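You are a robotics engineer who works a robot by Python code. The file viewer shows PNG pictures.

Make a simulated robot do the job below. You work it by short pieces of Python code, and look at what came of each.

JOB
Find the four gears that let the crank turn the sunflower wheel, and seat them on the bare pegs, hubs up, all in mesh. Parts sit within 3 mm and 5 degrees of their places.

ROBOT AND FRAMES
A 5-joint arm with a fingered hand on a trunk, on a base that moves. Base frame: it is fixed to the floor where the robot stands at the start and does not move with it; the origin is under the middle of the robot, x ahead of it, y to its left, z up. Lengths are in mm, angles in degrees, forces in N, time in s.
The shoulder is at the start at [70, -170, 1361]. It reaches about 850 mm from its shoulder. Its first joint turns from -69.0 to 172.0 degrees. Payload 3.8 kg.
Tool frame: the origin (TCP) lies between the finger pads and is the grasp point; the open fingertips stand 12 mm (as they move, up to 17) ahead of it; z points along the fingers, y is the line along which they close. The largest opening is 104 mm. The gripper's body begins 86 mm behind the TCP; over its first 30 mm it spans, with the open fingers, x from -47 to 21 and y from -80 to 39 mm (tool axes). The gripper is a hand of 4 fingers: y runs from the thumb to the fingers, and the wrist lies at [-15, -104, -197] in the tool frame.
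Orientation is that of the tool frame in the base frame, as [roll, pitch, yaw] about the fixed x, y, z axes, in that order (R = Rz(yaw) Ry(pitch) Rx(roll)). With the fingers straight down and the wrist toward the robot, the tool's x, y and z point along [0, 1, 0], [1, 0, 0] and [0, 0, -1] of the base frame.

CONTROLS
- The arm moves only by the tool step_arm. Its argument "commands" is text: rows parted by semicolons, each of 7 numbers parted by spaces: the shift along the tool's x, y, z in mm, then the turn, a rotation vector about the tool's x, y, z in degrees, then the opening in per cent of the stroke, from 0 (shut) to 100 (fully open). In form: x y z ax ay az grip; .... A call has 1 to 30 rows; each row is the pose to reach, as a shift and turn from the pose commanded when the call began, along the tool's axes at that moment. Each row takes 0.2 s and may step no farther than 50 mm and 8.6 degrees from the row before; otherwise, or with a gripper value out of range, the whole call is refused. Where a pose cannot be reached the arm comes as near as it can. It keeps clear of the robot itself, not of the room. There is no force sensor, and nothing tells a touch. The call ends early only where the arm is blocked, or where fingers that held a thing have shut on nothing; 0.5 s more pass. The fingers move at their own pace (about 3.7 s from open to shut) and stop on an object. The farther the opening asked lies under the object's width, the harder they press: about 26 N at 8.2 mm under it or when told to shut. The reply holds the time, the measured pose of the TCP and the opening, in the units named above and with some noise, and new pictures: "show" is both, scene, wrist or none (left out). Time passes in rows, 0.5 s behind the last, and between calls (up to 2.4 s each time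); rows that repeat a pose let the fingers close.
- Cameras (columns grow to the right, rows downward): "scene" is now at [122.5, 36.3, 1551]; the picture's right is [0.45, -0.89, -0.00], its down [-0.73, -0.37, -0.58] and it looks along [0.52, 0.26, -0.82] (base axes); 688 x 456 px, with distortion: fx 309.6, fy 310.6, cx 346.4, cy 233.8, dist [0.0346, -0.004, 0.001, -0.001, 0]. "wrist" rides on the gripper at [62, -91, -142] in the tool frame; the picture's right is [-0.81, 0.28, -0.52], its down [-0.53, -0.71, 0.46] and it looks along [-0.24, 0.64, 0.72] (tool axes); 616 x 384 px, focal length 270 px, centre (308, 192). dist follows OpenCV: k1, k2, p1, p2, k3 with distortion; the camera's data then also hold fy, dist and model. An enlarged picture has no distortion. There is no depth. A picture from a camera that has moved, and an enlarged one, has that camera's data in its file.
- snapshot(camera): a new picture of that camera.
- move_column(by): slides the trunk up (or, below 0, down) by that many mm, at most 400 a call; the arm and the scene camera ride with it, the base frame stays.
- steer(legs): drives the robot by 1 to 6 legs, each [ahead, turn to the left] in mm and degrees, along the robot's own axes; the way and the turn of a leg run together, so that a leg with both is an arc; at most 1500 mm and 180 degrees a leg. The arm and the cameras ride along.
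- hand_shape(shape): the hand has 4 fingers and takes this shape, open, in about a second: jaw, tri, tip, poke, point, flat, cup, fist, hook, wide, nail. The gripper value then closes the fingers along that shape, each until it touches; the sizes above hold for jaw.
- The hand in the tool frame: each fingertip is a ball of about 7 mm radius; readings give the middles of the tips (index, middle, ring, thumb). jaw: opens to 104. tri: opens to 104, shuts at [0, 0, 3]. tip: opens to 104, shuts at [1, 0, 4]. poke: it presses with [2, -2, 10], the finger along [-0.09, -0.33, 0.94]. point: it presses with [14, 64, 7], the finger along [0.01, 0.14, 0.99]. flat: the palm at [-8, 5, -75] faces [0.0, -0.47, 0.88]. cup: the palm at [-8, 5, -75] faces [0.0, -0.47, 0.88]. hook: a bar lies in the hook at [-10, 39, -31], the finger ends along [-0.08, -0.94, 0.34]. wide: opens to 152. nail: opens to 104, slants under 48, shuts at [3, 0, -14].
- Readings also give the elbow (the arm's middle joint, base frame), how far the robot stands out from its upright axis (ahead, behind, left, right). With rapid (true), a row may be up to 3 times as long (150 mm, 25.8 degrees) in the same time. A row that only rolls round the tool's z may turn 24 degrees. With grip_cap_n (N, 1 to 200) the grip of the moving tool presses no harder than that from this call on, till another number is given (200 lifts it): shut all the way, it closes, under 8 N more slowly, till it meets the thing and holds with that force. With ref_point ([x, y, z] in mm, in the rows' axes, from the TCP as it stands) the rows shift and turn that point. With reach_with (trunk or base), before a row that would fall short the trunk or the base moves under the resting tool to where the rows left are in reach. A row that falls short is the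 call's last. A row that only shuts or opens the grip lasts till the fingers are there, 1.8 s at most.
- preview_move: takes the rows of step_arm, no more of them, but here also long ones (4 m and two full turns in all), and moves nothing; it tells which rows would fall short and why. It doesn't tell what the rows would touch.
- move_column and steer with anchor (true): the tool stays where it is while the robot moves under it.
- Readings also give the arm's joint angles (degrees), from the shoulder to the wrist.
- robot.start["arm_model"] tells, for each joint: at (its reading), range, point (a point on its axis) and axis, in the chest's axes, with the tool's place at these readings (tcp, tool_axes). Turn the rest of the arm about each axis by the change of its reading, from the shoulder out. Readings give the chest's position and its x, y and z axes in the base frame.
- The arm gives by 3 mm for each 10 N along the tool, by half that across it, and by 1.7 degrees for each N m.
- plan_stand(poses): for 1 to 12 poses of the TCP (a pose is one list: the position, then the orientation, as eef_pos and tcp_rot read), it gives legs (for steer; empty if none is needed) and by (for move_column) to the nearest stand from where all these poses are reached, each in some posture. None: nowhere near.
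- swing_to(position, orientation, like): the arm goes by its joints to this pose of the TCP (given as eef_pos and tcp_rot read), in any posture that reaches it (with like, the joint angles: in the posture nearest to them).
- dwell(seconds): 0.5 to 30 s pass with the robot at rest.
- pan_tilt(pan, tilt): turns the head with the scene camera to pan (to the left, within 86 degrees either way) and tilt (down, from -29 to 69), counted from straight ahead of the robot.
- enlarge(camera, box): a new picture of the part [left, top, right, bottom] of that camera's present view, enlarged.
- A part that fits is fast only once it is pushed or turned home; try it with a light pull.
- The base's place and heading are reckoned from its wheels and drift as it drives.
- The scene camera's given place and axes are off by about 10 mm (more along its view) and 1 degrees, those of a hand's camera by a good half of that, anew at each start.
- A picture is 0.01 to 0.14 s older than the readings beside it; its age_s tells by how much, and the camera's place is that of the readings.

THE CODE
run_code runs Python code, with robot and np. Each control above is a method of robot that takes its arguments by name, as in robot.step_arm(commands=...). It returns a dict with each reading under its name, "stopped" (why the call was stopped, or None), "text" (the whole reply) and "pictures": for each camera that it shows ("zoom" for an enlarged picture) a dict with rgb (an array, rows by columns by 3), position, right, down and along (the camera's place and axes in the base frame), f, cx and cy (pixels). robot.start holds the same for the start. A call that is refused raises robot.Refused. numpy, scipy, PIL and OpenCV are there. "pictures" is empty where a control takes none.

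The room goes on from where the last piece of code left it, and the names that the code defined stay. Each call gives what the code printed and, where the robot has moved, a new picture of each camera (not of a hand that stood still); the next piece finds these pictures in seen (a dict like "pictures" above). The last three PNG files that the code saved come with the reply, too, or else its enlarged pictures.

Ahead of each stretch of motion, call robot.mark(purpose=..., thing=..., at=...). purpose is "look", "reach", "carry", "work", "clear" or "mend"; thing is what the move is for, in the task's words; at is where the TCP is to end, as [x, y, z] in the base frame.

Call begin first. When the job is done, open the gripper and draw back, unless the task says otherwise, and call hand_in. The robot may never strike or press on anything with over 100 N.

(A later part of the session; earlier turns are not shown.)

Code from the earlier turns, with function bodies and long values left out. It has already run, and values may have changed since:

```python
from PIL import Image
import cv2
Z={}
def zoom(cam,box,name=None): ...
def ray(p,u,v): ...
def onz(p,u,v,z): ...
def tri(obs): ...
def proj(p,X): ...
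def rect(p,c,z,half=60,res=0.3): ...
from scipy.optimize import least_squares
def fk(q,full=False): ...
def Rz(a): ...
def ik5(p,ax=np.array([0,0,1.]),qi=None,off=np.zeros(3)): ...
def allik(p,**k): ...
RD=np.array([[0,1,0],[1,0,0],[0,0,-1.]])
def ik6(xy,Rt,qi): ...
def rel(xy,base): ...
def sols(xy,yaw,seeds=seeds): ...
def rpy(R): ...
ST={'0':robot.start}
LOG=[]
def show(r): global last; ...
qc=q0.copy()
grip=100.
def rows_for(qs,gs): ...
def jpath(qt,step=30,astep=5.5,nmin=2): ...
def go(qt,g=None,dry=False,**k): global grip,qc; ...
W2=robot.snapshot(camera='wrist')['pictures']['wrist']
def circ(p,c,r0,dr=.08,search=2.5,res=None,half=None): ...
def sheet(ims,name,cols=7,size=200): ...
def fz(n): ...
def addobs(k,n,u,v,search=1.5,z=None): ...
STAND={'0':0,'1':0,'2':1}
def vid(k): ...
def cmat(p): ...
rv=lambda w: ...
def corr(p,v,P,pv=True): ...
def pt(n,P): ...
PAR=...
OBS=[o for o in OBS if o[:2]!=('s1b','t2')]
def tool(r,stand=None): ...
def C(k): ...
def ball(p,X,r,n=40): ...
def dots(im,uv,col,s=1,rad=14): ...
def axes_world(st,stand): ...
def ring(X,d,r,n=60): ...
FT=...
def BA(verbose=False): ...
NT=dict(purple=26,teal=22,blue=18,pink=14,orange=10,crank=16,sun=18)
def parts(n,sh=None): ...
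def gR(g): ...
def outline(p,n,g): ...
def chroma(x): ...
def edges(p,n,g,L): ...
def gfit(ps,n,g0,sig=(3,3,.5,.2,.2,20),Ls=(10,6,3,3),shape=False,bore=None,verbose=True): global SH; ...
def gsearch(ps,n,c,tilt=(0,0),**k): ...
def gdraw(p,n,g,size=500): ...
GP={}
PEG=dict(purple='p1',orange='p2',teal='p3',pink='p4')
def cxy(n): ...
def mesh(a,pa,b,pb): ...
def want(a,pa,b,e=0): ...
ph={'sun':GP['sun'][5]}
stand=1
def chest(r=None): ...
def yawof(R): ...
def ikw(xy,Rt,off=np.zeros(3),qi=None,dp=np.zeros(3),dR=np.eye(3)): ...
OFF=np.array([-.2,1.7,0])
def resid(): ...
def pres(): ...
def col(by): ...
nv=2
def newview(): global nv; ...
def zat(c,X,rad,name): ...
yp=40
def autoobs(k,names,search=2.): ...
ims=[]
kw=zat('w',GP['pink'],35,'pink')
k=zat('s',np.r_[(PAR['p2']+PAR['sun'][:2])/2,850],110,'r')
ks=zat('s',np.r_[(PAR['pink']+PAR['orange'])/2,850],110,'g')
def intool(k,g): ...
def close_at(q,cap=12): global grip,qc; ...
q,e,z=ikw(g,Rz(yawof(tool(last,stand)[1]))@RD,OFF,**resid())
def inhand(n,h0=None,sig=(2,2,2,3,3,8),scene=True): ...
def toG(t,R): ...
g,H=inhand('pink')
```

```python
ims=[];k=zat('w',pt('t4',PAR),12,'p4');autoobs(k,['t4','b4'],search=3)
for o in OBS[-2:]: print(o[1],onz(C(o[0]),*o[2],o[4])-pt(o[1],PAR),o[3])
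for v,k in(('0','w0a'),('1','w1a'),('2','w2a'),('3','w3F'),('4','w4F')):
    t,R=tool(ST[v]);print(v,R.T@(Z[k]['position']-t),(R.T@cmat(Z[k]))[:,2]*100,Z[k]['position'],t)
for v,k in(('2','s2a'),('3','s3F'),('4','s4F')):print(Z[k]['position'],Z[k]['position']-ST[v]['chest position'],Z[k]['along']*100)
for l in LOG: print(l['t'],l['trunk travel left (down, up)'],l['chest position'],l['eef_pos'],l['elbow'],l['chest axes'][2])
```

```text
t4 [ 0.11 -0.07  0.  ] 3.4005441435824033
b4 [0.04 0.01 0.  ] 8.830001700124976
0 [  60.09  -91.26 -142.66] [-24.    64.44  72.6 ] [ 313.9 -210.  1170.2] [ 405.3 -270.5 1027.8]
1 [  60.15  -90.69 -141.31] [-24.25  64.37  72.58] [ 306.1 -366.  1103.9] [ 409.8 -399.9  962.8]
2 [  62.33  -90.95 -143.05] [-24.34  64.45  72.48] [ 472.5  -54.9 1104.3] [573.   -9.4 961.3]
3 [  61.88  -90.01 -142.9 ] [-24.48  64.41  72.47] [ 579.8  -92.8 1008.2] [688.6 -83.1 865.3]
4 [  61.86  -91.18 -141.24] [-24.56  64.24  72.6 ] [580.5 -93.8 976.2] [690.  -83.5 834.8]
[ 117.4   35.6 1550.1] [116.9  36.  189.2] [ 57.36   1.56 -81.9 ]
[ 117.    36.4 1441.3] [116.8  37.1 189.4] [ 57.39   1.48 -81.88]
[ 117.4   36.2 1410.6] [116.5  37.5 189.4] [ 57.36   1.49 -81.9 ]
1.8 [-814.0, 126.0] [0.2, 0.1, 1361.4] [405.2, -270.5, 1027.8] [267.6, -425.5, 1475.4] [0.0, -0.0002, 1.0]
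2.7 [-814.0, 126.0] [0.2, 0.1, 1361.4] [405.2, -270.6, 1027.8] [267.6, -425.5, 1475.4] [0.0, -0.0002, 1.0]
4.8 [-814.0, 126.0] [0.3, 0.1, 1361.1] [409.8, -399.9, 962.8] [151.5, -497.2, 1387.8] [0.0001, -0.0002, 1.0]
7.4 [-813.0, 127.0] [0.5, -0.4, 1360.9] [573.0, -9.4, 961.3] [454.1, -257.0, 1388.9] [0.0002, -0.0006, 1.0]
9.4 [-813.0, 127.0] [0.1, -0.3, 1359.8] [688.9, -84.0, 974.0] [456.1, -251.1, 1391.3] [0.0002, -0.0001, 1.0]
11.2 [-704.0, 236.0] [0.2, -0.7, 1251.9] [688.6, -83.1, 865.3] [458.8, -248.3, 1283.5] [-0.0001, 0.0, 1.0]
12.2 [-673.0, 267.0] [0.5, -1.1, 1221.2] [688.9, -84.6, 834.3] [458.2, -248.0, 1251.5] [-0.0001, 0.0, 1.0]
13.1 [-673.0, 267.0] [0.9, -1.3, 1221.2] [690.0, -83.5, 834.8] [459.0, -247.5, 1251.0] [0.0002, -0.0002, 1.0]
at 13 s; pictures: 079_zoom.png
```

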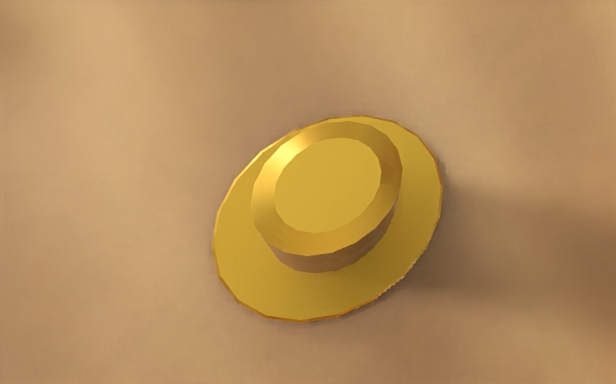

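```python
import inspect
CTp=np.array([61.4,-90.8,-142.2]);M=sum(tool(ST[v])[1].T@cmat(Z[k]) for v,k in(('0','w0a'),('1','w1a'),('2','w2a'),('3','w3F'),('4','w4F')));U,_,V=np.linalg.svd(M);CTR=U@V
Z['w2F']=W2
def vtool(v,P=None):
    P=P or PAR;c=corr(Z[f'w{v}F'],f'w{v}',P);e=P['mw'];B=cmat(c)@rv(e[3:6]).T;o=c['position']-B@e[:3];R=B@CTR.T
    return o-R@CTp,R
def BA(only=None):
    for k,*_ in OBS:
        PAR.setdefault(vid(k),np.zeros(6))
        if STAND[vid(k)[1:]]: PAR.setdefault('base%d'%STAND[vid(k)[1:]],np.zeros(3))
    keys=[k for k in PAR if only is None or k in only];ix=np.cumsum([0]+[len(PAR[k]) for k in keys])
    O=[o for o in OBS if only is None or vid(o[0]) in only];F=FT if only is None else []
    un=lambda x:{k:x[ix[i]:ix[i+1]] for i,k in enumerate(keys)}
    ks=sorted(set(o[0] for o in O+F));cache={}
    def f(x):
        P={**PAR,**un(x)};R=[];Cc={}
        for k in ks:
            v=vid(k);key=(k,P['m'+v[0]].tobytes(),P[v].tobytes(),P.get('base%d'%STAND[v[1:]],np.zeros(1)).tobytes())
            if key not in cache:c=corr(Z[k],v,P);cache[key]=(c['position'],cmat(c).T,c['f'],np.array([c['cx'],c['cy']]))
            Cc[k]=cache[key]
        def pj(k,X):
            o,B,ff,c=Cc[k];d=B@(X-o);return c+ff*d[:2]/d[2]
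        for k,n,uv,r,z in O:
            R.append((pj(k,pt(n,P))-uv)/((.8 if k[0]=='w' else .5)*(1.7 if n[0]=='b' and n[1].isdigit() or n in('sun','crank') else 1)))
        if F:
            t,Rt=vtool(2,P)
            for k,i,uv,sg in F:R.append((pj(k,t+Rt@ST['2']['fingertips'][i])-uv)/sg)
        R+=[P['mw']/[4,4,6,.5,.5,.5,.2],P['ms']/[6,6,10,.8,.8,.8,.2]]
        for k in keys:
            if k.startswith('base'):R.append(P[k]/[8,8,1.5])
            elif k[0] in 'ws' and k[1].isdigit():R.append(P[k]/([.9,.9,.9,.1,.1,.1] if k[0]=='w' else [.7,.7,.7,.07,.07,.07]))
        return np.concatenate(R)
    s=least_squares(f,np.concatenate([PAR[k] for k in keys]),loss='soft_l1',f_scale=2,x_scale='jac',max_nfev=12,ftol=1e-4)
    PAR.update(un(s.x));sd=un(np.sqrt(np.diag(np.linalg.pinv(s.jac.T@s.jac))))
    res=s.fun[:2*len(O+F)].reshape(-1,2);print('rms',res.std().round(2),[(o[0],o[1],e.round(1).tolist()) for o,e in zip(O+F,res) if np.abs(e).max()>2.5])
    for k in keys:
        if not(k[0] in 'ws' and k[1].isdigit()) or k[1:]==str(nv):print(k,PAR[k],'+-',sd[k])
BA()
def intool(k,g):
    t,R=vtool(vid(k)[1:]);return R.T@(g[:3]-t),R.T@gR(g)
g=gfit([C('w4_pink')],'pink',g,sig=(2,2,2,3,3,8))[0];H=intool('w4_pink',g);print(H[0],np.degrees(H[1][:2,2]))
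def place_R(n,phase,H,yaw_pref):
    Rs=[Rz(phase+k*360/NT[n])@H[1].T for k in range(NT[n])]
    return min(Rs,key=lambda R:abs((yawof(R)-yaw_pref+180)%360-180))
def path_gear(q,H):
    tc,Rc=chest();return np.array([Rc@(t+R@(H[0]+H[1]@[0,0,-28.2]))+tc for t,R in map(fk,jpath(q))])
Rt=place_R('pink',ph['pink'],H,50);q,e,z=ikw(PAR['p4'],Rt,H[0],dR=resid()['dR']);print(yawof(Rt),q,e,z)
PG=path_gear(q,H);print(PG);lift=859-PG[:,2].min();print(lift)
robot.mark(purpose='carry',thing='pink gear',at=[*PAR['p4'].round(0).tolist(),852])
r=col(lift);newview();g,H2=inhand('pink',H)
```

```text
rms 0.37 []
mw [-4.76  7.51  2.15  0.2  -0.48 -0.24  0.02] +- [0.6  0.7  1.57 0.12 0.13 0.12 0.18]
ms [-2.94  5.98 -5.61 -0.    0.38  0.97 -0.05] +- [1.19 1.76 2.22 0.12 0.1  0.13 0.18]
z [826.61  24.29 838.32] +- [1.79 0.2  1.87]
sun [ 554.94 -139.54  841.73] +- [1.37 0.9  1.81]
crank [542.58 165.38 840.19] +- [2.44 1.44 3.49]
blue [621.64 352.45] +- [2.02 1.86]
purple [392.77 478.88] +- [1.87 2.18]
teal [572.66 485.01] +- [2.16 2.27]
pink [692.16 -78.09] +- [1.76 1.09]
orange [ 708.51 -194.56] +- [1.82 1.1 ]
p1 [506.89  88.52] +- [1.34 1.05]
p2 [550.82  30.98] +- [1.38 1.  ]
p3 [528.06 -29.28] +- [1.29 0.91]
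p4 [579.65 -80.14] +- [1.38 0.93]
base1 [ 0.63 -0.67  0.45] +- [0.88 1.06 0.07]
w4 [-0.05  0.01  0.03 -0.01 -0.01  0.  ] +- [0.57 0.6  0.89 0.09 0.09 0.1 ]
pink [690.75 -79.11 836.71   0.19   0.03  11.25] +- [0.15 0.08 0.17 0.21 0.26 0.1 ] n [262] inl 248 med 0.15
[-0.07  0.07 -2.86] [-0.23 -0.25]
49.500113899787074 [-53.3   90.78 101.67  -8.72  86.27] 1.0732582793562258e-11 777.7180052400711
[[686.14 -82.27 805.26]
 [670.18 -84.45 794.39]
 [648.13 -85.9  780.88]
 [623.98 -85.58 768.02]
 [601.88 -83.64 757.97]
 [585.86 -81.28 751.7 ]
 [579.69 -80.16 749.52]]
109.481806949918
{'stopped': None, 't': 15.1, 'eef_pos': [689.4, -84.5, 942.6], 'tcp_rot': [-179.9, 0.0, 129.6], 'gripper_width': 16.1, 'fingertips': [[7.2, 14.4, 4.1], [-9.0, 14.3, 3.1], [-25.3, -4.1, -65.1], [0.5, -16.2, 3.2]], 'joint angles': [-53.9, 105.8, 0.0, 86.2, 0.0, 1.3, 108.9], 'robot x, y, heading': [2.7, 2.9, 43.6], 'chest position': [-0.6, -2.0, 1330.6], 'stands out': [497.0, 272.0, 309.0, 592.0]}
pink [691.57 -79.36 946.84  -1.83   0.02   6.12] +- [0.16 0.08 0.17 0.21 0.31 0.11] n [252] inl 241 med 0.22
in tool [-0.1   0.14 -3.43] axis [1.33 1.09]
at 15 s; pictures: scene, wrist, a.png
```

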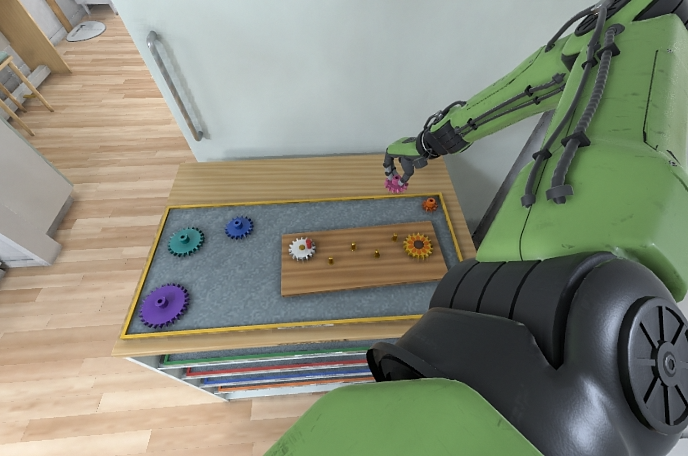

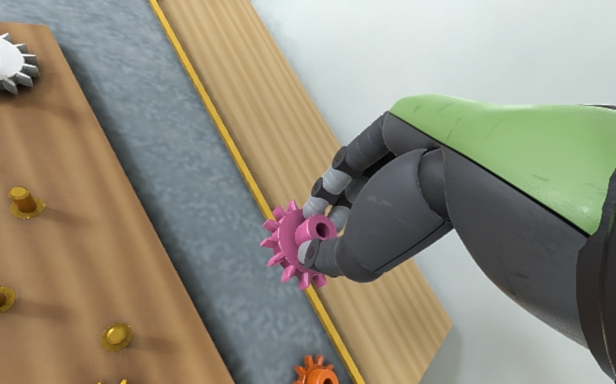

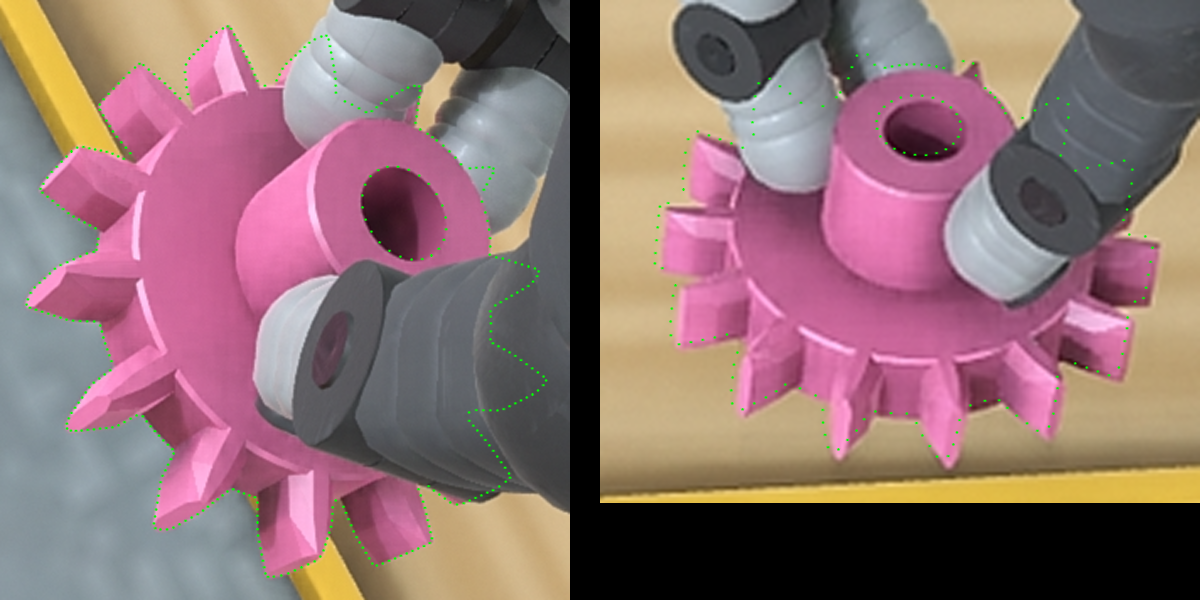

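```python
ims=[]
for i in '24':k=zat('w',pt('t'+i,PAR),12,'p'+i);autoobs(k,['t'+i,'b'+i],search=3)
BA(only=['w%d'%nv]);H=H2
def vresid():
    tc,Rc=chest();t,R=fk(qc);tm,Rm=vtool(nv);d=dict(dp=tm-(Rc@t+tc),dR=Rm@(Rc@R).T)
    print('vresid',d['dp'],np.degrees(cv2.Rodrigues(d['dR'])[0].ravel()));return d
Rt=place_R('pink',ph['pink'],H,50);q,e,z=ikw(PAR['p4'],Rt,H[0],**vresid());print(yawof(Rt),q,e,z,'bottom',z-28.2,'peg top',pt('t4',PAR)[2])
PG=path_gear(q,H);print(PG)
assert z-28.2>pt('t4',PAR)[2]+4
r=go(q);newview();g,H2=inhand('pink',H)
```

```text
rms 0.25 []
w5 [-1.23 -0.19  0.58  0.01  0.05 -0.04] +- [0.37 0.35 0.3  0.09 0.09 0.04]
vresid [-0.46  2.27 -0.31] [0.01 0.09 0.13]
54.69411059150905 [-52.53  89.72  98.03  -0.48  81.99] 2.5421149729252077e-13 888.1723397118874 bottom 859.9723397118873 peg top 850.8967383801051
[[684.54 -84.17 915.2 ]
 [668.59 -86.92 904.77]
 [646.73 -88.88 891.68]
 [623.01 -88.69 879.02]
 [601.52 -86.5  868.95]
 [586.07 -83.73 862.54]
 [580.15 -82.41 860.28]]
rows 7 min dz -445.2 every row is in reach
{'stopped': None, 't': 16.9, 'eef_pos': [577.8, -84.0, 885.7], 'tcp_rot': [179.1, -1.4, 144.3], 'gripper_width': 15.9, 'fingertips': [[9.2, 13.1, 4.2], [-9.0, 14.3, 3.1], [-25.2, -3.9, -65.4], [0.3, -15.7, 2.9]], 'joint angles': [-52.7, 90.0, 0.0, 98.3, 0.0, -0.6, 82.2], 'robot x, y, heading': [2.7, 2.9, 43.6], 'chest position': [-0.2, 0.1, 1329.7], 'stands out': [419.0, 272.0, 309.0, 571.0]}
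q cmd [-52.53  89.72  98.03  -0.48  81.99]
pink [579.87 -81.04 889.02   0.62   0.51  22.97] +- [0.19 0.12 0.23 0.25 0.36 0.13] n [167] inl 161 med 0.18
in tool [-0.42 -0.05 -3.55] axis [0.46 0.83]
at 17 s; pictures: scene, wrist, a.png
```

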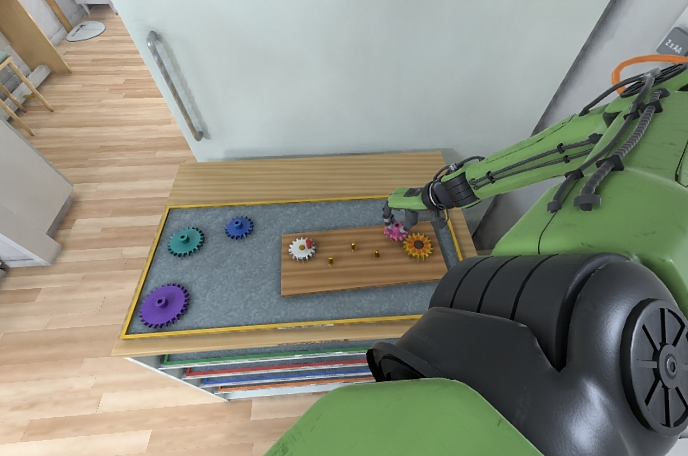

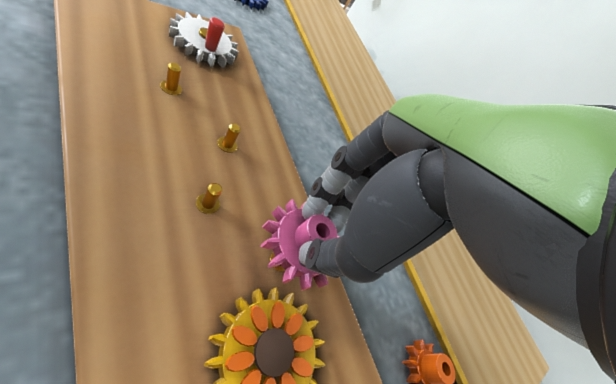

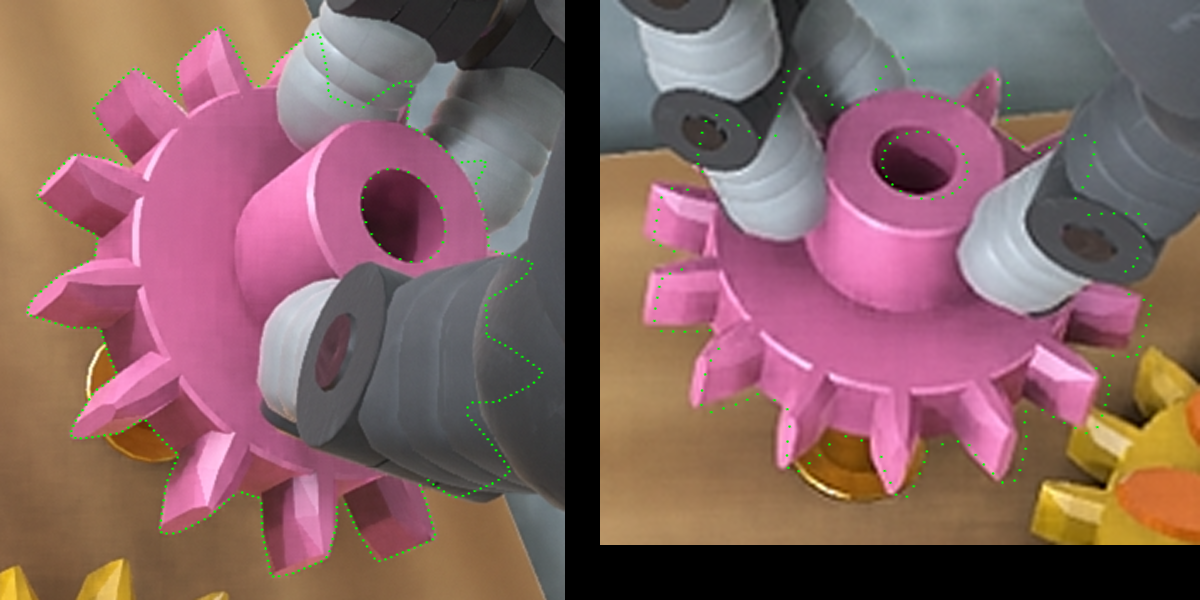

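```python
def register(wn,sn,full=False):
    global ims
    ims=[]
    for c,names in(('w',wn),('s',sn)):
        for n in names:
            if n[0]=='p' and n[1].isdigit():k=zat(c,pt('t'+n[1],PAR),12,n);autoobs(k,['t'+n[1],'b'+n[1]],search=3.5)
            else:k=zat(c,pt(n,PAR)+[0,0,10 if n in('sun','crank') else 0],15,n+'c');autoobs(k,[n],search=3.5)
    sheet(ims,'b.png',9,150);BA(only=None if full else ['w%d'%nv,'s%d'%nv])
def align(n,g,both=True):
    ps=[C(f'w{nv}_{n}')]+([C(f's{nv}_{n}')] if both else [])
    g=gfit(ps,n,g,sig=(2,2,2,3,3,8),Ls=(12,8,5,3,3))[0]
    b=g[:3]+gR(g)@[0,0,-28.2];P=360/NT[n]
    print('bottom - peg',b[:2]-PAR[PEG[n]],'top - peg',g[:2]-PAR[PEG[n]],'height over seat',(b[2]-PAR['z'][0]).round(2),'phase err',((g[5]-ph[n]+P/2)%P-P/2).round(2))
    Image.fromarray(np.hstack([gdraw(C(f'{c}{nv}_{n}'),n,g,600) for c in 'ws'])).save('a.png')
    return g,intool(f'w{nv}_{n}',g)
register(['p1','p2','p3','sun','orange'],['p1','p2','p3','sun','crank'],True)
align('pink',g,False);g,H=align('pink',g)
```

```text
rms 0.36 []
mw [-4.6   7.6   2.7   0.18 -0.51 -0.26  0.03] +- [0.55 0.65 1.5  0.1  0.11 0.11 0.17]
ms [-2.79  6.1  -5.45 -0.    0.37  0.95 -0.05] +- [1.16 1.6  2.17 0.11 0.09 0.12 0.18]
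z [825.76  24.32 837.47] +- [1.64 0.14 1.68]
sun [ 555.34 -139.64  841.  ] +- [1.3  0.85 1.68]
crank [543.11 165.64 839.17] +- [2.34 1.36 3.33]
blue [622.06 352.87] +- [1.93 1.77]
purple [392.9  479.33] +- [1.8  2.06]
teal [572.97 485.54] +- [2.07 2.15]
pink [692.83 -78.1 ] +- [1.65 1.04]
orange [ 709.23 -194.71] +- [1.7  1.05]
p1 [507.24  88.61] +- [1.28 1.01]
p2 [551.25  31.04] +- [1.31 0.96]
p3 [528.55 -29.28] +- [1.23 0.87]
p4 [580.18 -80.17] +- [1.31 0.89]
base1 [ 0.52 -0.47  0.45] +- [0.82 1.   0.07]
w6 [ 0.31  0.88 -0.1   0.01 -0.01  0.02] +- [0.48 0.54 0.5  0.08 0.08 0.06]
s6 [-0.11  0.01 -0.07  0.01  0.02 -0.01] +- [0.61 0.61 0.61 0.05 0.05 0.06]
pink [580.46 -79.87 888.53   0.61   0.51  23.01] +- [0.19 0.12 0.23 0.25 0.37 0.13] n [169] inl 162 med 0.2
bottom - peg [0.03 0.6 ] top - peg [0.28 0.3 ] height over seat 34.58 phase err 2.15
pink [580.58 -79.74 888.31   0.58   0.4   23.01] +- [0.16 0.1  0.16 0.24 0.33 0.12] n [164, 98] inl 248 med 0.2
bottom - peg [0.2  0.71] top - peg [0.4  0.42] height over seat 34.36 phase err 2.16
at 17 s; pictures: b.png, a.png
```

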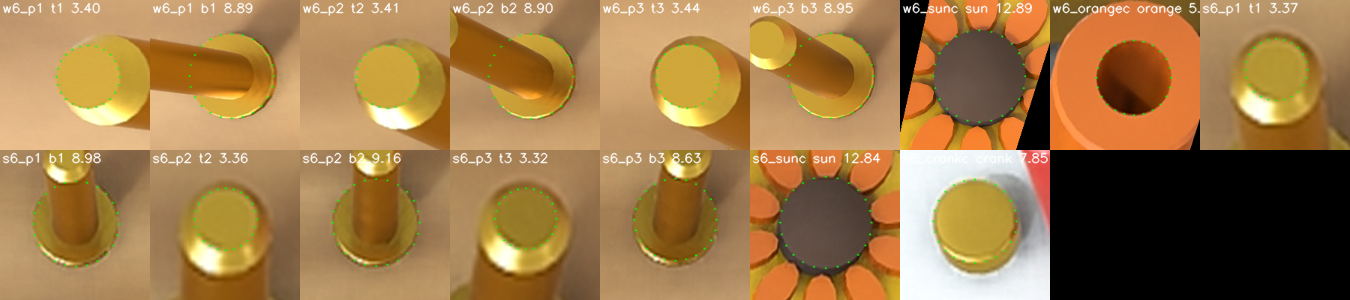

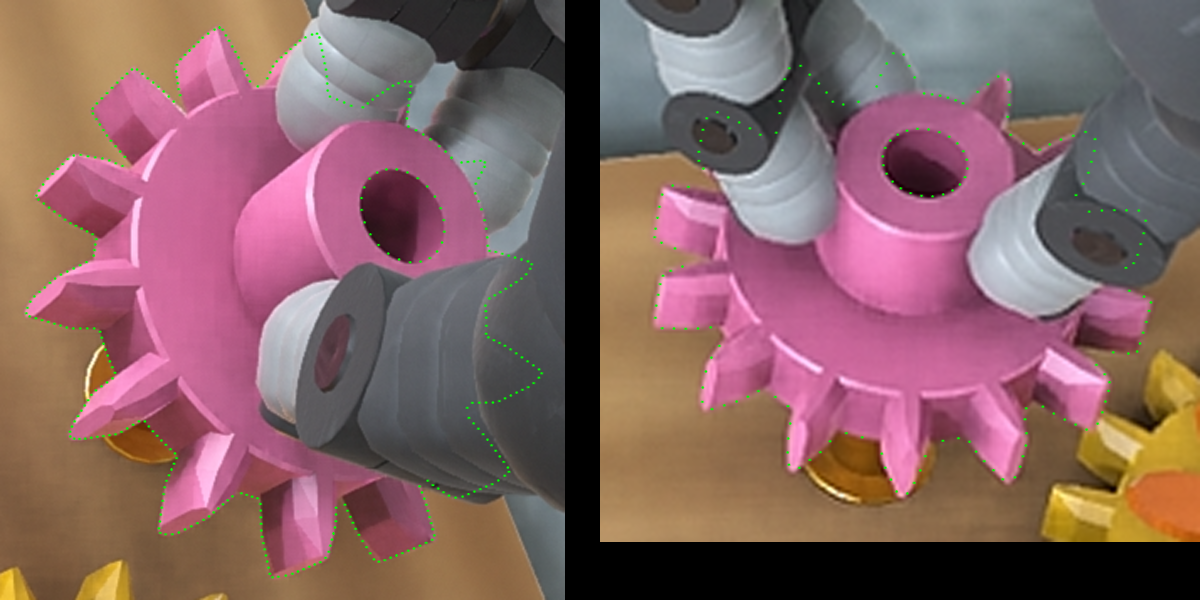

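```python
def trim(n,H):
    Rt=place_R(n,ph[n],H,yawof(vtool(nv)[1]));q,e,z=ikw(PAR[PEG[n]],Rt,H[0],**vresid());print(yawof(Rt),q-qc,e,'bottom over peg top',z-28.2-pt('t4',PAR)[2])
    assert e<.1 and z-28.2>pt('t4',PAR)[2]+2
    return q
r=go(trim('pink',H));newview()
register(['p1','p2','p3','sun','orange'],['p1','p2','p3','sun','crank'])
g,H=inhand('pink',H);g,H=align('pink',g)
b=g[:3]+gR(g)@[0,0,-28.2]
if np.linalg.norm(b[:2]-PAR['p4'])<1.0:
    r=col(-(b[2]-PAR['z'][0]-18));newview()
    register(['p1','p2','p3','sun'],['p1','p2','p3','sun','crank'])
    g,H=inhand('pink',H);g,H=align('pink',g)
```

```text
vresid [-0.6   0.68  1.05] [-0.05  0.05  0.21]
52.6337389764495 [ 0.   -0.3   1.25 -3.11  1.  ] 2.382173337059642e-13 bottom over peg top 8.619165180249865
rows 2 min dz -446.6 every row is in reach
{'stopped': None, 't': 17.7, 'eef_pos': [578.8, -84.8, 884.0], 'tcp_rot': [179.0, -0.6, 142.2], 'gripper_width': 15.9, 'fingertips': [[9.2, 13.1, 4.2], [-9.0, 14.3, 3.1], [-25.2, -3.9, -65.4], [0.3, -15.7, 2.9]], 'joint angles': [-52.6, 89.5, 0.0, 99.3, 0.0, -3.4, 82.9], 'robot x, y, heading': [2.7, 2.9, 43.6], 'chest position': [-0.2, -0.2, 1329.8], 'stands out': [418.0, 272.0, 309.0, 570.0]}
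q cmd [-52.53  89.42  99.28  -3.58  82.99]
rms 8.05 [('w7_p1', 't1', [29.4, 35.4]), ('w7_p1', 'b1', [-1.3, -3.7]), ('w7_p2', 't2', [-0.7, -4.4]), ('w7_sunc', 'sun', [1.2, 2.9])]
w7 [ 0.38  0.75  1.73  0.1  -0.01  0.09] +- [0.23 0.35 0.25 0.08 0.07 0.04]
s7 [-0.08  0.06 -0.03  0.01  0.02 -0.  ] +- [0.57 0.57 0.58 0.04 0.04 0.05]
pink [580.7  -80.2  887.02   0.29  -0.06  20.98] +- [0.2  0.12 0.23 0.24 0.35 0.12] n [169] inl 163 med 0.18
in tool [-0.71  0.26 -3.09] axis [0.51 0.72]
pink [580.62 -80.25 887.18   0.25   0.01  20.95] +- [0.17 0.1  0.16 0.23 0.34 0.12] n [167, 95] inl 251 med 0.24
bottom - peg [0.44 0.04] top - peg [ 0.44 -0.09] height over seat 33.23 phase err 0.09
{'stopped': None, 't': 18.6, 'eef_pos': [579.3, -83.9, 868.8], 'tcp_rot': [179.1, -0.7, 142.3], 'gripper_width': 15.9, 'fingertips': [[8.5, 13.0, 4.3], [-9.0, 14.3, 3.1], [-25.2, -3.9, -65.4], [0.3, -15.7, 2.9]], 'joint angles': [-52.6, 89.8, 0.0, 99.2, 0.0, -3.3, 83.2], 'robot x, y, heading': [2.7, 2.9, 43.6], 'chest position': [0.1, -0.3, 1315.3], 'stands out': [418.0, 272.0, 309.0, 569.0]}
rms 0.36 []
w8 [-0.08 -0.06  0.12  0.06  0.01  0.02] +- [0.26 0.2  0.24 0.06 0.08 0.04]
s8 [-0.04 -0.   -0.02  0.01  0.01 -0.01] +- [0.57 0.56 0.58 0.04 0.04 0.05]
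pink [580.77 -80.52 872.1    0.76   1.12  21.03] +- [0.19 0.12 0.22 0.22 0.35 0.11] n [178] inl 172 med 0.17
in tool [-0.65  0.15 -3.24] axis [-0.73  1.  ]
pink [580.89 -80.44 871.91   0.78   1.03  21.06] +- [0.16 0.09 0.16 0.22 0.33 0.11] n [175, 95] inl 259 med 0.15
bottom - peg [0.2  0.11] top - peg [ 0.71 -0.27] height over seat 17.96 phase err 0.21
at 19 s; pictures: scene, wrist, b.png, a.png
```

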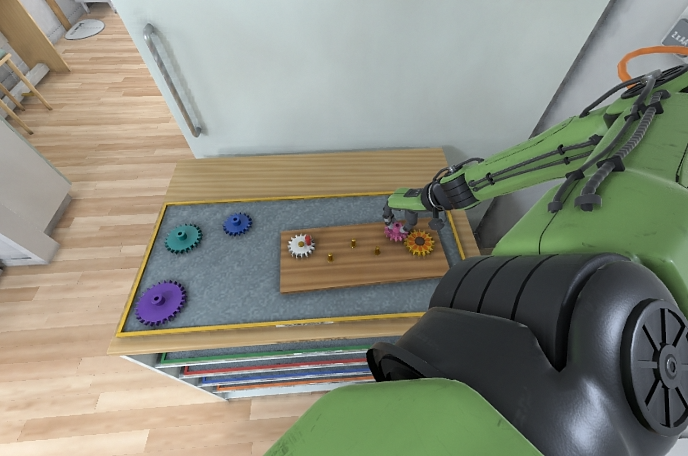

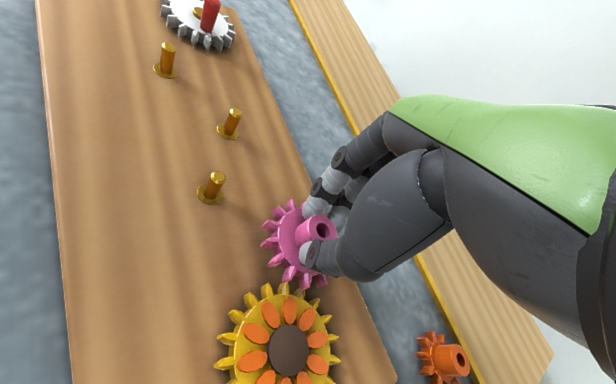

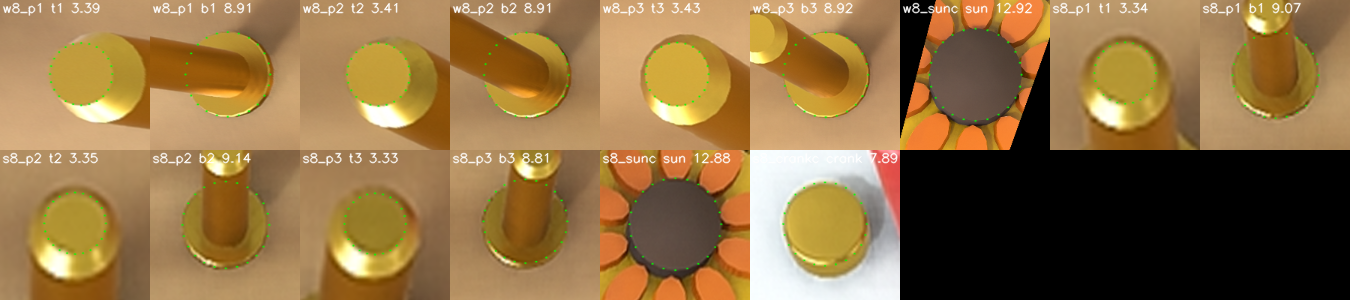

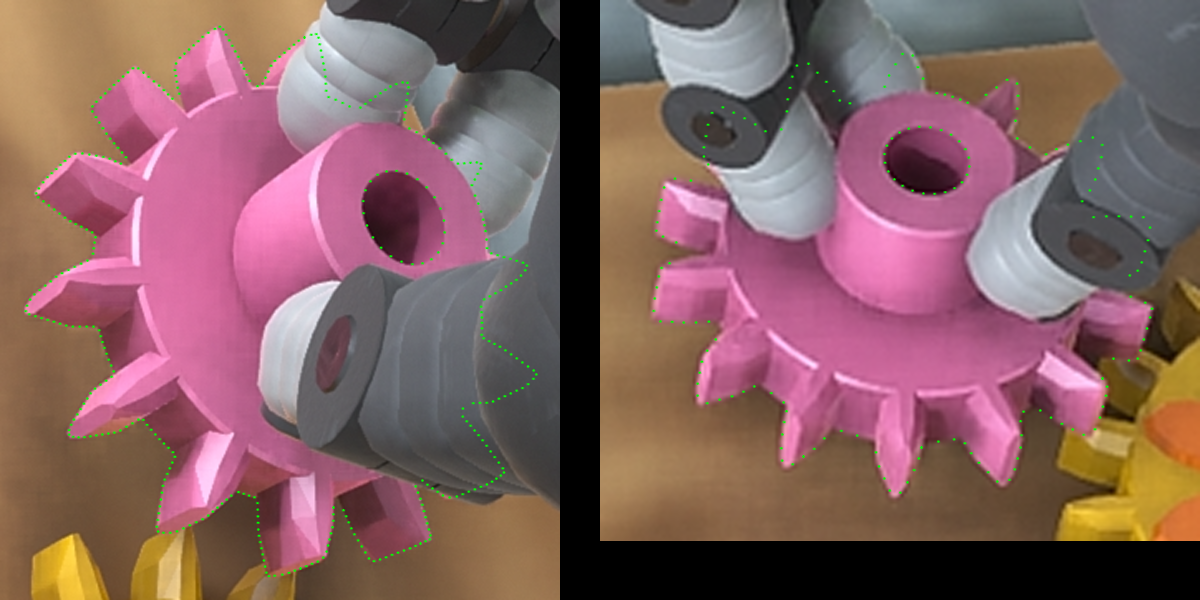

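```python
OBS=[o for o in OBS if vid(o[0])!='w7']
r=col(-19.0);newview()
register(['p1','p2','p3','sun'],['p1','p2','p3','sun','crank'])
g,H=inhand('pink',H);g,H=align('pink',g)
k=zat('w',GP['sun'],42,'sun');gs=gfit([C(k)],'sun',[*PAR['sun'][:2],854,0,0,GP['sun'][5]],sig=(1,1,2,.2,.2,20))[0]
```

```text
{'stopped': None, 't': 19.4, 'eef_pos': [578.5, -83.1, 850.3], 'tcp_rot': [179.1, -0.6, 142.3], 'gripper_width': 16.0, 'fingertips': [[8.5, 13.0, 4.3], [-9.0, 14.3, 3.1], [-25.2, -3.9, -65.4], [0.3, -15.7, 2.9]], 'joint angles': [-52.6, 89.8, 0.0, 99.3, 0.0, -3.4, 83.1], 'robot x, y, heading': [2.7, 2.9, 43.6], 'chest position': [-0.2, -0.5, 1295.8], 'stands out': [418.0, 272.0, 309.0, 569.0]}
rms 0.3 []
w9 [ 0.39  0.52  0.5   0.07 -0.04 -0.03] +- [0.24 0.17 0.22 0.06 0.08 0.04]
s9 [-0.11 -0.06 -0.03 -0.    0.01 -0.01] +- [0.56 0.56 0.57 0.04 0.04 0.05]
pink [580.34 -80.16 854.47   0.01   0.14  21.1 ] +- [0.2  0.13 0.24 0.23 0.36 0.12] n [160] inl 155 med 0.16
in tool [-0.75  0.   -3.56] axis [0.47 1.04]
pink [580.51 -80.02 854.2    0.02   0.03  21.14] +- [0.17 0.1  0.17 0.23 0.33 0.12] n [157, 94] inl 239 med 0.18
bottom - peg [0.31 0.15] top - peg [0.33 0.14] height over seat 0.24 phase err 0.29
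sun [ 555.21 -139.63  854.47    0.01    0.04   13.63] +- [0.06 0.05 0.14 0.13 0.13 0.04] n [348] inl 342 med 0.14
at 19 s; pictures: scene, wrist, b.png, a.png
```

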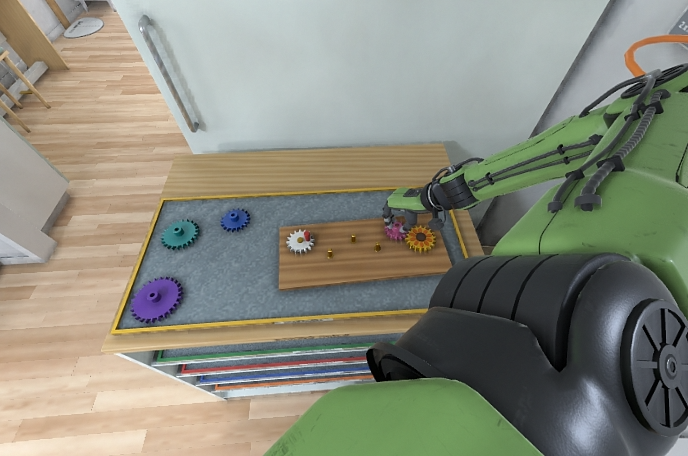

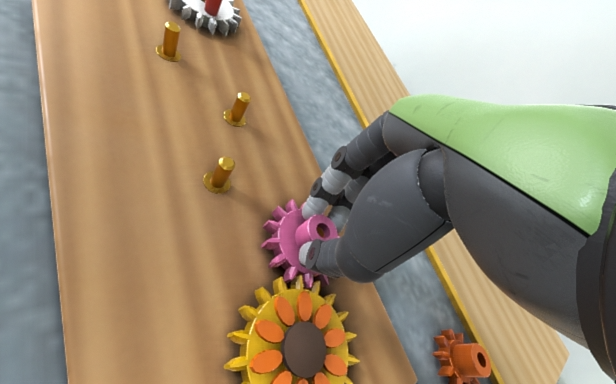

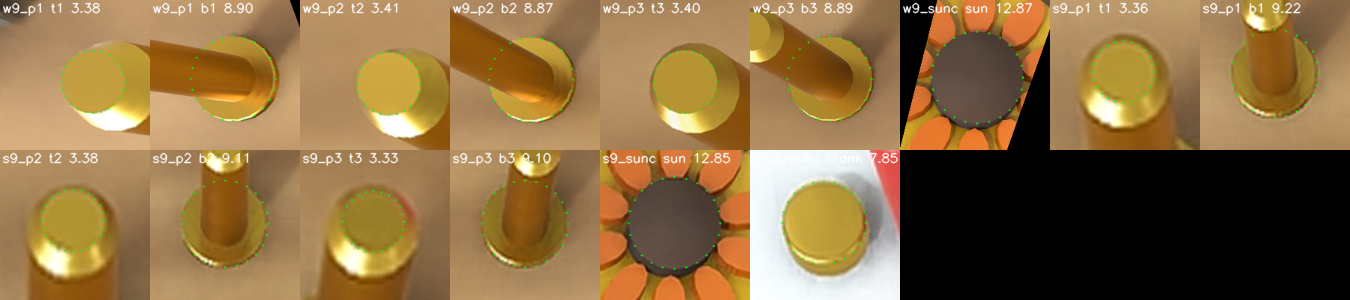

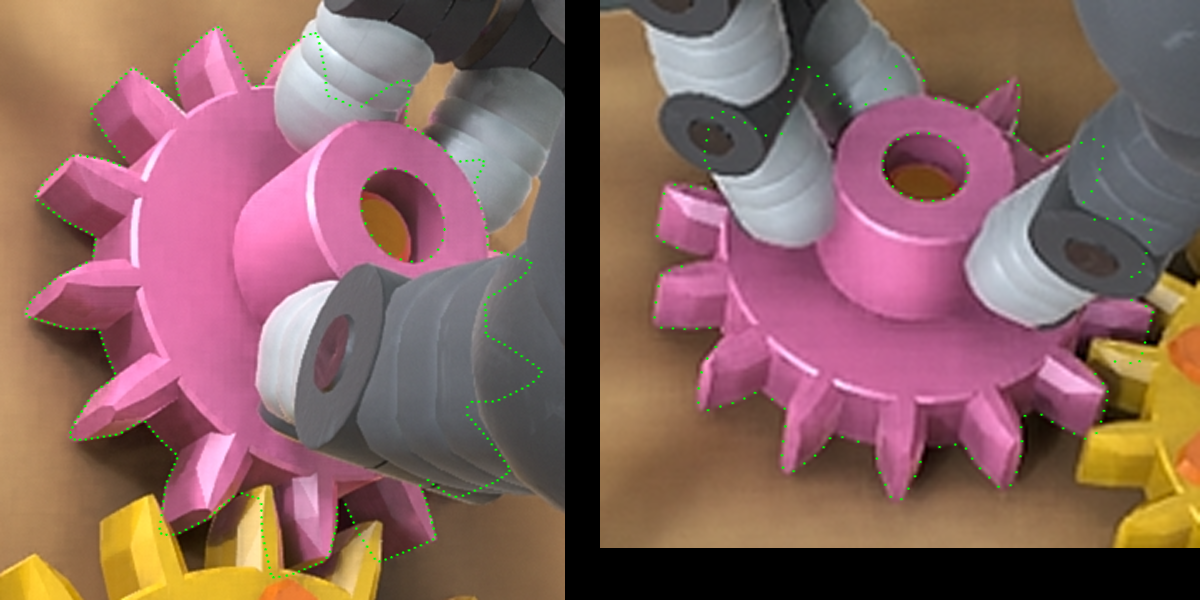

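```python
GP['pink']=g;GP['sun']=gs
def release(g=42):
    global grip
    r=robot.step_arm(commands=f'0 0 0 0 0 0 {g}',show='none');grip=g;show(r);return r
OFF=np.array([-.3,.2,0])
vr=vresid()
qo,e,z=ikw(PAR['orange'],Rz(42)@RD,OFF,**vr);print(qo,e,z)
Htip=(np.array([0,0,11-28.2]),np.diag([1,-1,-1.]))
print(path_gear(qo,Htip))
robot.mark(purpose='clear',thing='pink gear',at=[580,-80,879])
release();assert last['gripper_width']>30
col(28)
robot.mark(purpose='reach',thing='orange gear',at=[709,-195,834.5])
go(qo);col(864-last['eef_pos'][2]);newview()
register(['sun'],['p1','p2','p3','sun','crank'])
GP['orange'][:3]=pt('orange',PAR)
g,h=inhand('orange',sig=(3,3,.7,.2,.2,3))
```

```text
vresid [-0.51  1.58  1.48] [0.06 0.02 0.3 ]
[-53.2   95.    67.48  21.19  96.71] 1.097828767105282e-12 900.9162316540315
[[ 584.28  -84.17  838.6 ]
 [ 595.04  -92.8   839.41]
 [ 610.68 -105.67  841.58]
 [ 629.28 -121.47  845.77]
 [ 648.94 -138.76  852.26]
 [ 667.88 -156.01  860.71]
 [ 684.56 -171.74  870.18]
 [ 697.7  -184.52  879.16]
 [ 706.3  -193.08  885.85]
 [ 709.4  -196.21  888.43]]
{'stopped': None, 't': 20.9, 'eef_pos': [578.0, -84.6, 849.4], 'tcp_rot': [179.1, -0.6, 142.3], 'gripper_width': 44.2, 'fingertips': [[9.4, 28.6, 4.5], [-7.5, 28.4, 4.2], [-24.5, -6.1, -56.3], [-0.5, -29.8, 3.0]], 'joint angles': [-52.6, 89.7, 0.0, 99.3, 0.0, -3.4, 83.0], 'robot x, y, heading': [2.7, 2.9, 43.6], 'chest position': [0.6, -0.2, 1297.2], 'stands out': [429.0, 272.0, 309.0, 569.0]}
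{'stopped': None, 't': 21.7, 'eef_pos': [577.3, -84.7, 878.7], 'tcp_rot': [179.0, -0.6, 142.3], 'gripper_width': 44.2, 'fingertips': [[9.4, 28.6, 4.5], [-7.5, 28.4, 4.2], [-24.5, -6.1, -56.3], [-0.5, -29.8, 3.0]], 'joint angles': [-52.6, 89.5, 0.0, 99.3, 0.0, -3.5, 82.8], 'robot x, y, heading': [2.7, 2.9, 43.6], 'chest position': [-0.6, -0.1, 1326.3], 'stands out': [428.0, 272.0, 309.0, 569.0]}
rows 10 min dz -446.5 every row is in reach
{'stopped': None, 't': 24.0, 'eef_pos': [708.1, -200.0, 928.9], 'tcp_rot': [179.9, 0.0, 131.4], 'gripper_width': 44.2, 'fingertips': [[9.4, 28.6, 4.5], [-7.5, 28.4, 4.2], [-24.5, -6.1, -56.3], [-0.5, -29.8, 3.0]], 'joint angles': [-53.1, 95.0, 0.0, 67.6, 0.0, 21.2, 96.6], 'robot x, y, heading': [2.7, 2.9, 43.6], 'chest position': [-0.1, -0.5, 1325.9], 'stands out': [440.0, 272.0, 309.0, 689.0]}
q cmd [-53.2   95.    67.48  21.19  96.71]
{'stopped': None, 't': 25.4, 'eef_pos': [707.6, -200.1, 862.9], 'tcp_rot': [179.9, -0.1, 131.5], 'gripper_width': 44.2, 'fingertips': [[9.4, 28.6, 4.5], [-7.5, 28.4, 4.2], [-24.5, -6.1, -56.3], [-0.5, -29.8, 3.0]], 'joint angles': [-53.1, 95.1, 0.0, 67.4, 0.0, 21.5, 96.7], 'robot x, y, heading': [2.7, 2.9, 43.6], 'chest position': [0.3, -0.2, 1258.9], 'stands out': [441.0, 272.0, 309.0, 689.0]}
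rms 0.43 []
s10 [-0.04 -0.01 -0.08  0.    0.01 -0.01] +- [0.55 0.55 0.56 0.05 0.04 0.05]
orange [ 707.62 -195.09  838.     -0.07    0.05    6.84] +- [0.16 0.06 0.21 0.14 0.16 0.09] n [217] inl 207 med 0.19
in tool [ 0.85 -0.87 25.39] axis [0.07 0.18]
at 25 s; pictures: scene, wrist, b.png, a.png
```

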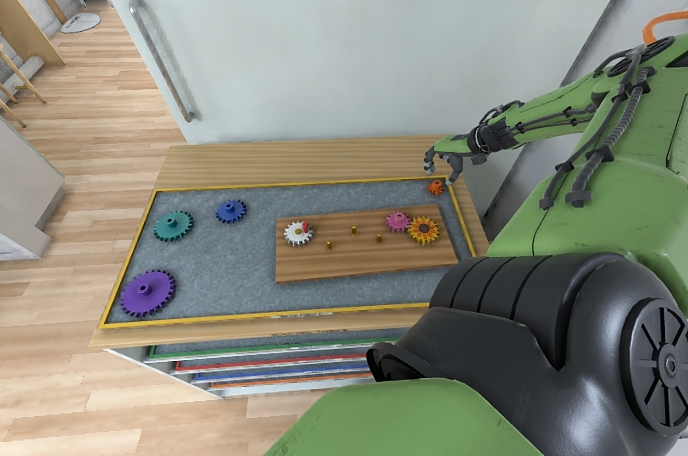

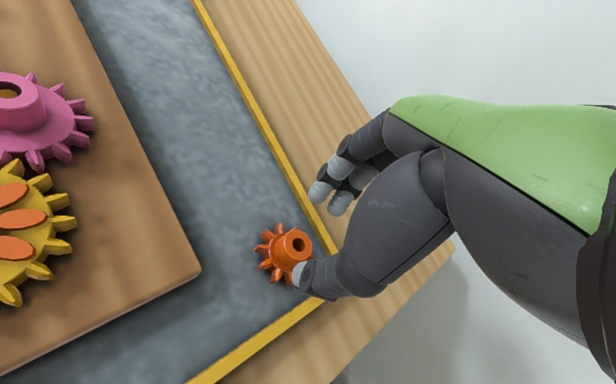

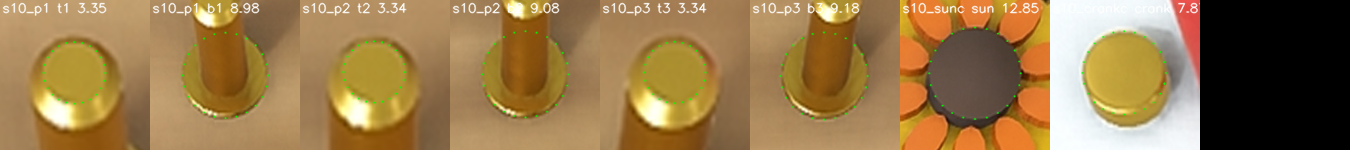

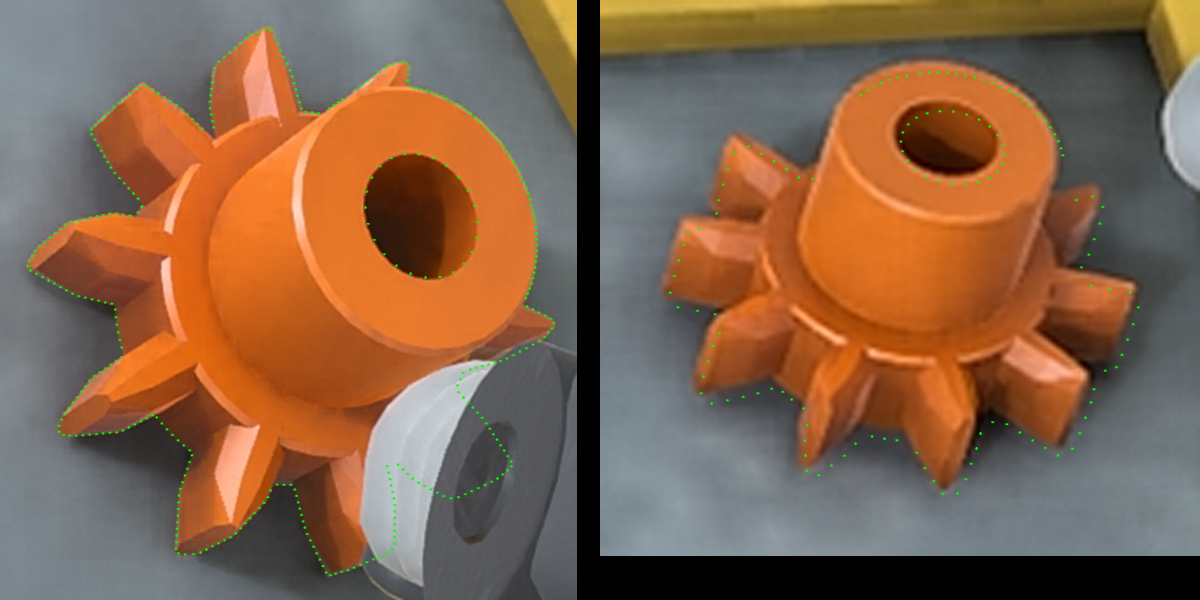

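```python
def shut(cap=12):
    global grip
    r=robot.step_arm(commands='0 0 0 0 0 0 0',grip_cap_n=cap,show='none');grip=0;show(r);return r
k=zat('s',GP['pink'],36,'pink');GP['pink']=gfit([C(k)],'pink',GP['pink'],sig=(1,1,1,.3,.3,8))[0]
GP['orange']=g
col(-(h[0][2]+2.8));shut();newview();g,H=inhand('orange')
Rt=place_R('orange',ph['orange'],H,52);q,e,z=ikw(PAR['p2'],Rt,H[0],**vr);print(yawof(Rt),q,e,z)
PG=path_gear(q,H);print(np.c_[PG,np.linalg.norm(PG[:,:2]-PAR['p4'],axis=1)])
```

```text
pink [580.56 -80.44 854.24  -0.     0.08  21.23] +- [0.56 0.18 0.74 0.26 0.26 0.17] n [142] inl 135 med 0.12
{'stopped': None, 't': 26.4, 'eef_pos': [709.0, -199.9, 834.7], 'tcp_rot': [-180.0, 0.0, 131.5], 'gripper_width': 44.2, 'fingertips': [[9.4, 28.6, 4.5], [-7.5, 28.4, 4.2], [-24.5, -6.1, -56.3], [-0.5, -29.8, 3.0]], 'joint angles': [-53.1, 95.2, 0.0, 67.4, 0.0, 21.5, 96.8], 'robot x, y, heading': [2.7, 2.9, 43.6], 'chest position': [-0.6, -0.4, 1231.6], 'stands out': [441.0, 272.0, 309.0, 689.0]}
{'stopped': None, 't': 28.5, 'eef_pos': [707.5, -199.7, 834.5], 'tcp_rot': [179.9, -0.1, 131.5], 'gripper_width': 18.0, 'fingertips': [[9.0, 14.2, 3.8], [-9.1, 14.7, 3.3], [-25.3, -7.0, -61.8], [1.6, -14.6, 1.9]], 'joint angles': [-53.1, 95.0, 0.0, 67.6, 0.0, 21.3, 96.6], 'robot x, y, heading': [2.7, 2.9, 43.6], 'chest position': [-0.3, -0.6, 1231.6], 'stands out': [431.0, 272.0, 309.0, 689.0]}
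orange [ 710.45 -195.09  837.84   -0.83    2.21    6.78] +- [0.25 0.09 0.22 0.25 0.47 0.16] n [188] inl 177 med 0.25
in tool [-1.31  0.94 -3.61] axis [-0.79  2.32]
50.77230067542176 [-49.77 107.03 119.76 -26.09 101.44] 1.7600281255201206e-12 864.4029596771813
[[ 708.72 -193.42  809.77  171.31]
 [ 706.36 -183.02  808.68  162.79]
 [ 702.13 -167.12  807.3   149.77]
 [ 695.62 -147.02  806.05  133.4 ]
 [ 686.53 -124.09  805.35  115.06]
 [ 674.72  -99.7   805.55   96.53]
 [ 660.35  -75.23  806.86   80.32]
 [ 643.88  -51.89  809.36   69.69]
 [ 626.07  -30.67  812.94   67.5 ]
 [ 607.91  -12.31  817.33   73.31]
 [ 590.53    2.78  822.14   83.59]
 [ 575.1    14.45  826.86   94.76]
 [ 562.78   22.73  830.9   104.36]
 [ 554.68   27.73  833.69  110.87]
 [ 551.77   29.43  834.72  113.22]]
at 28 s; pictures: scene, wrist, a.png
```

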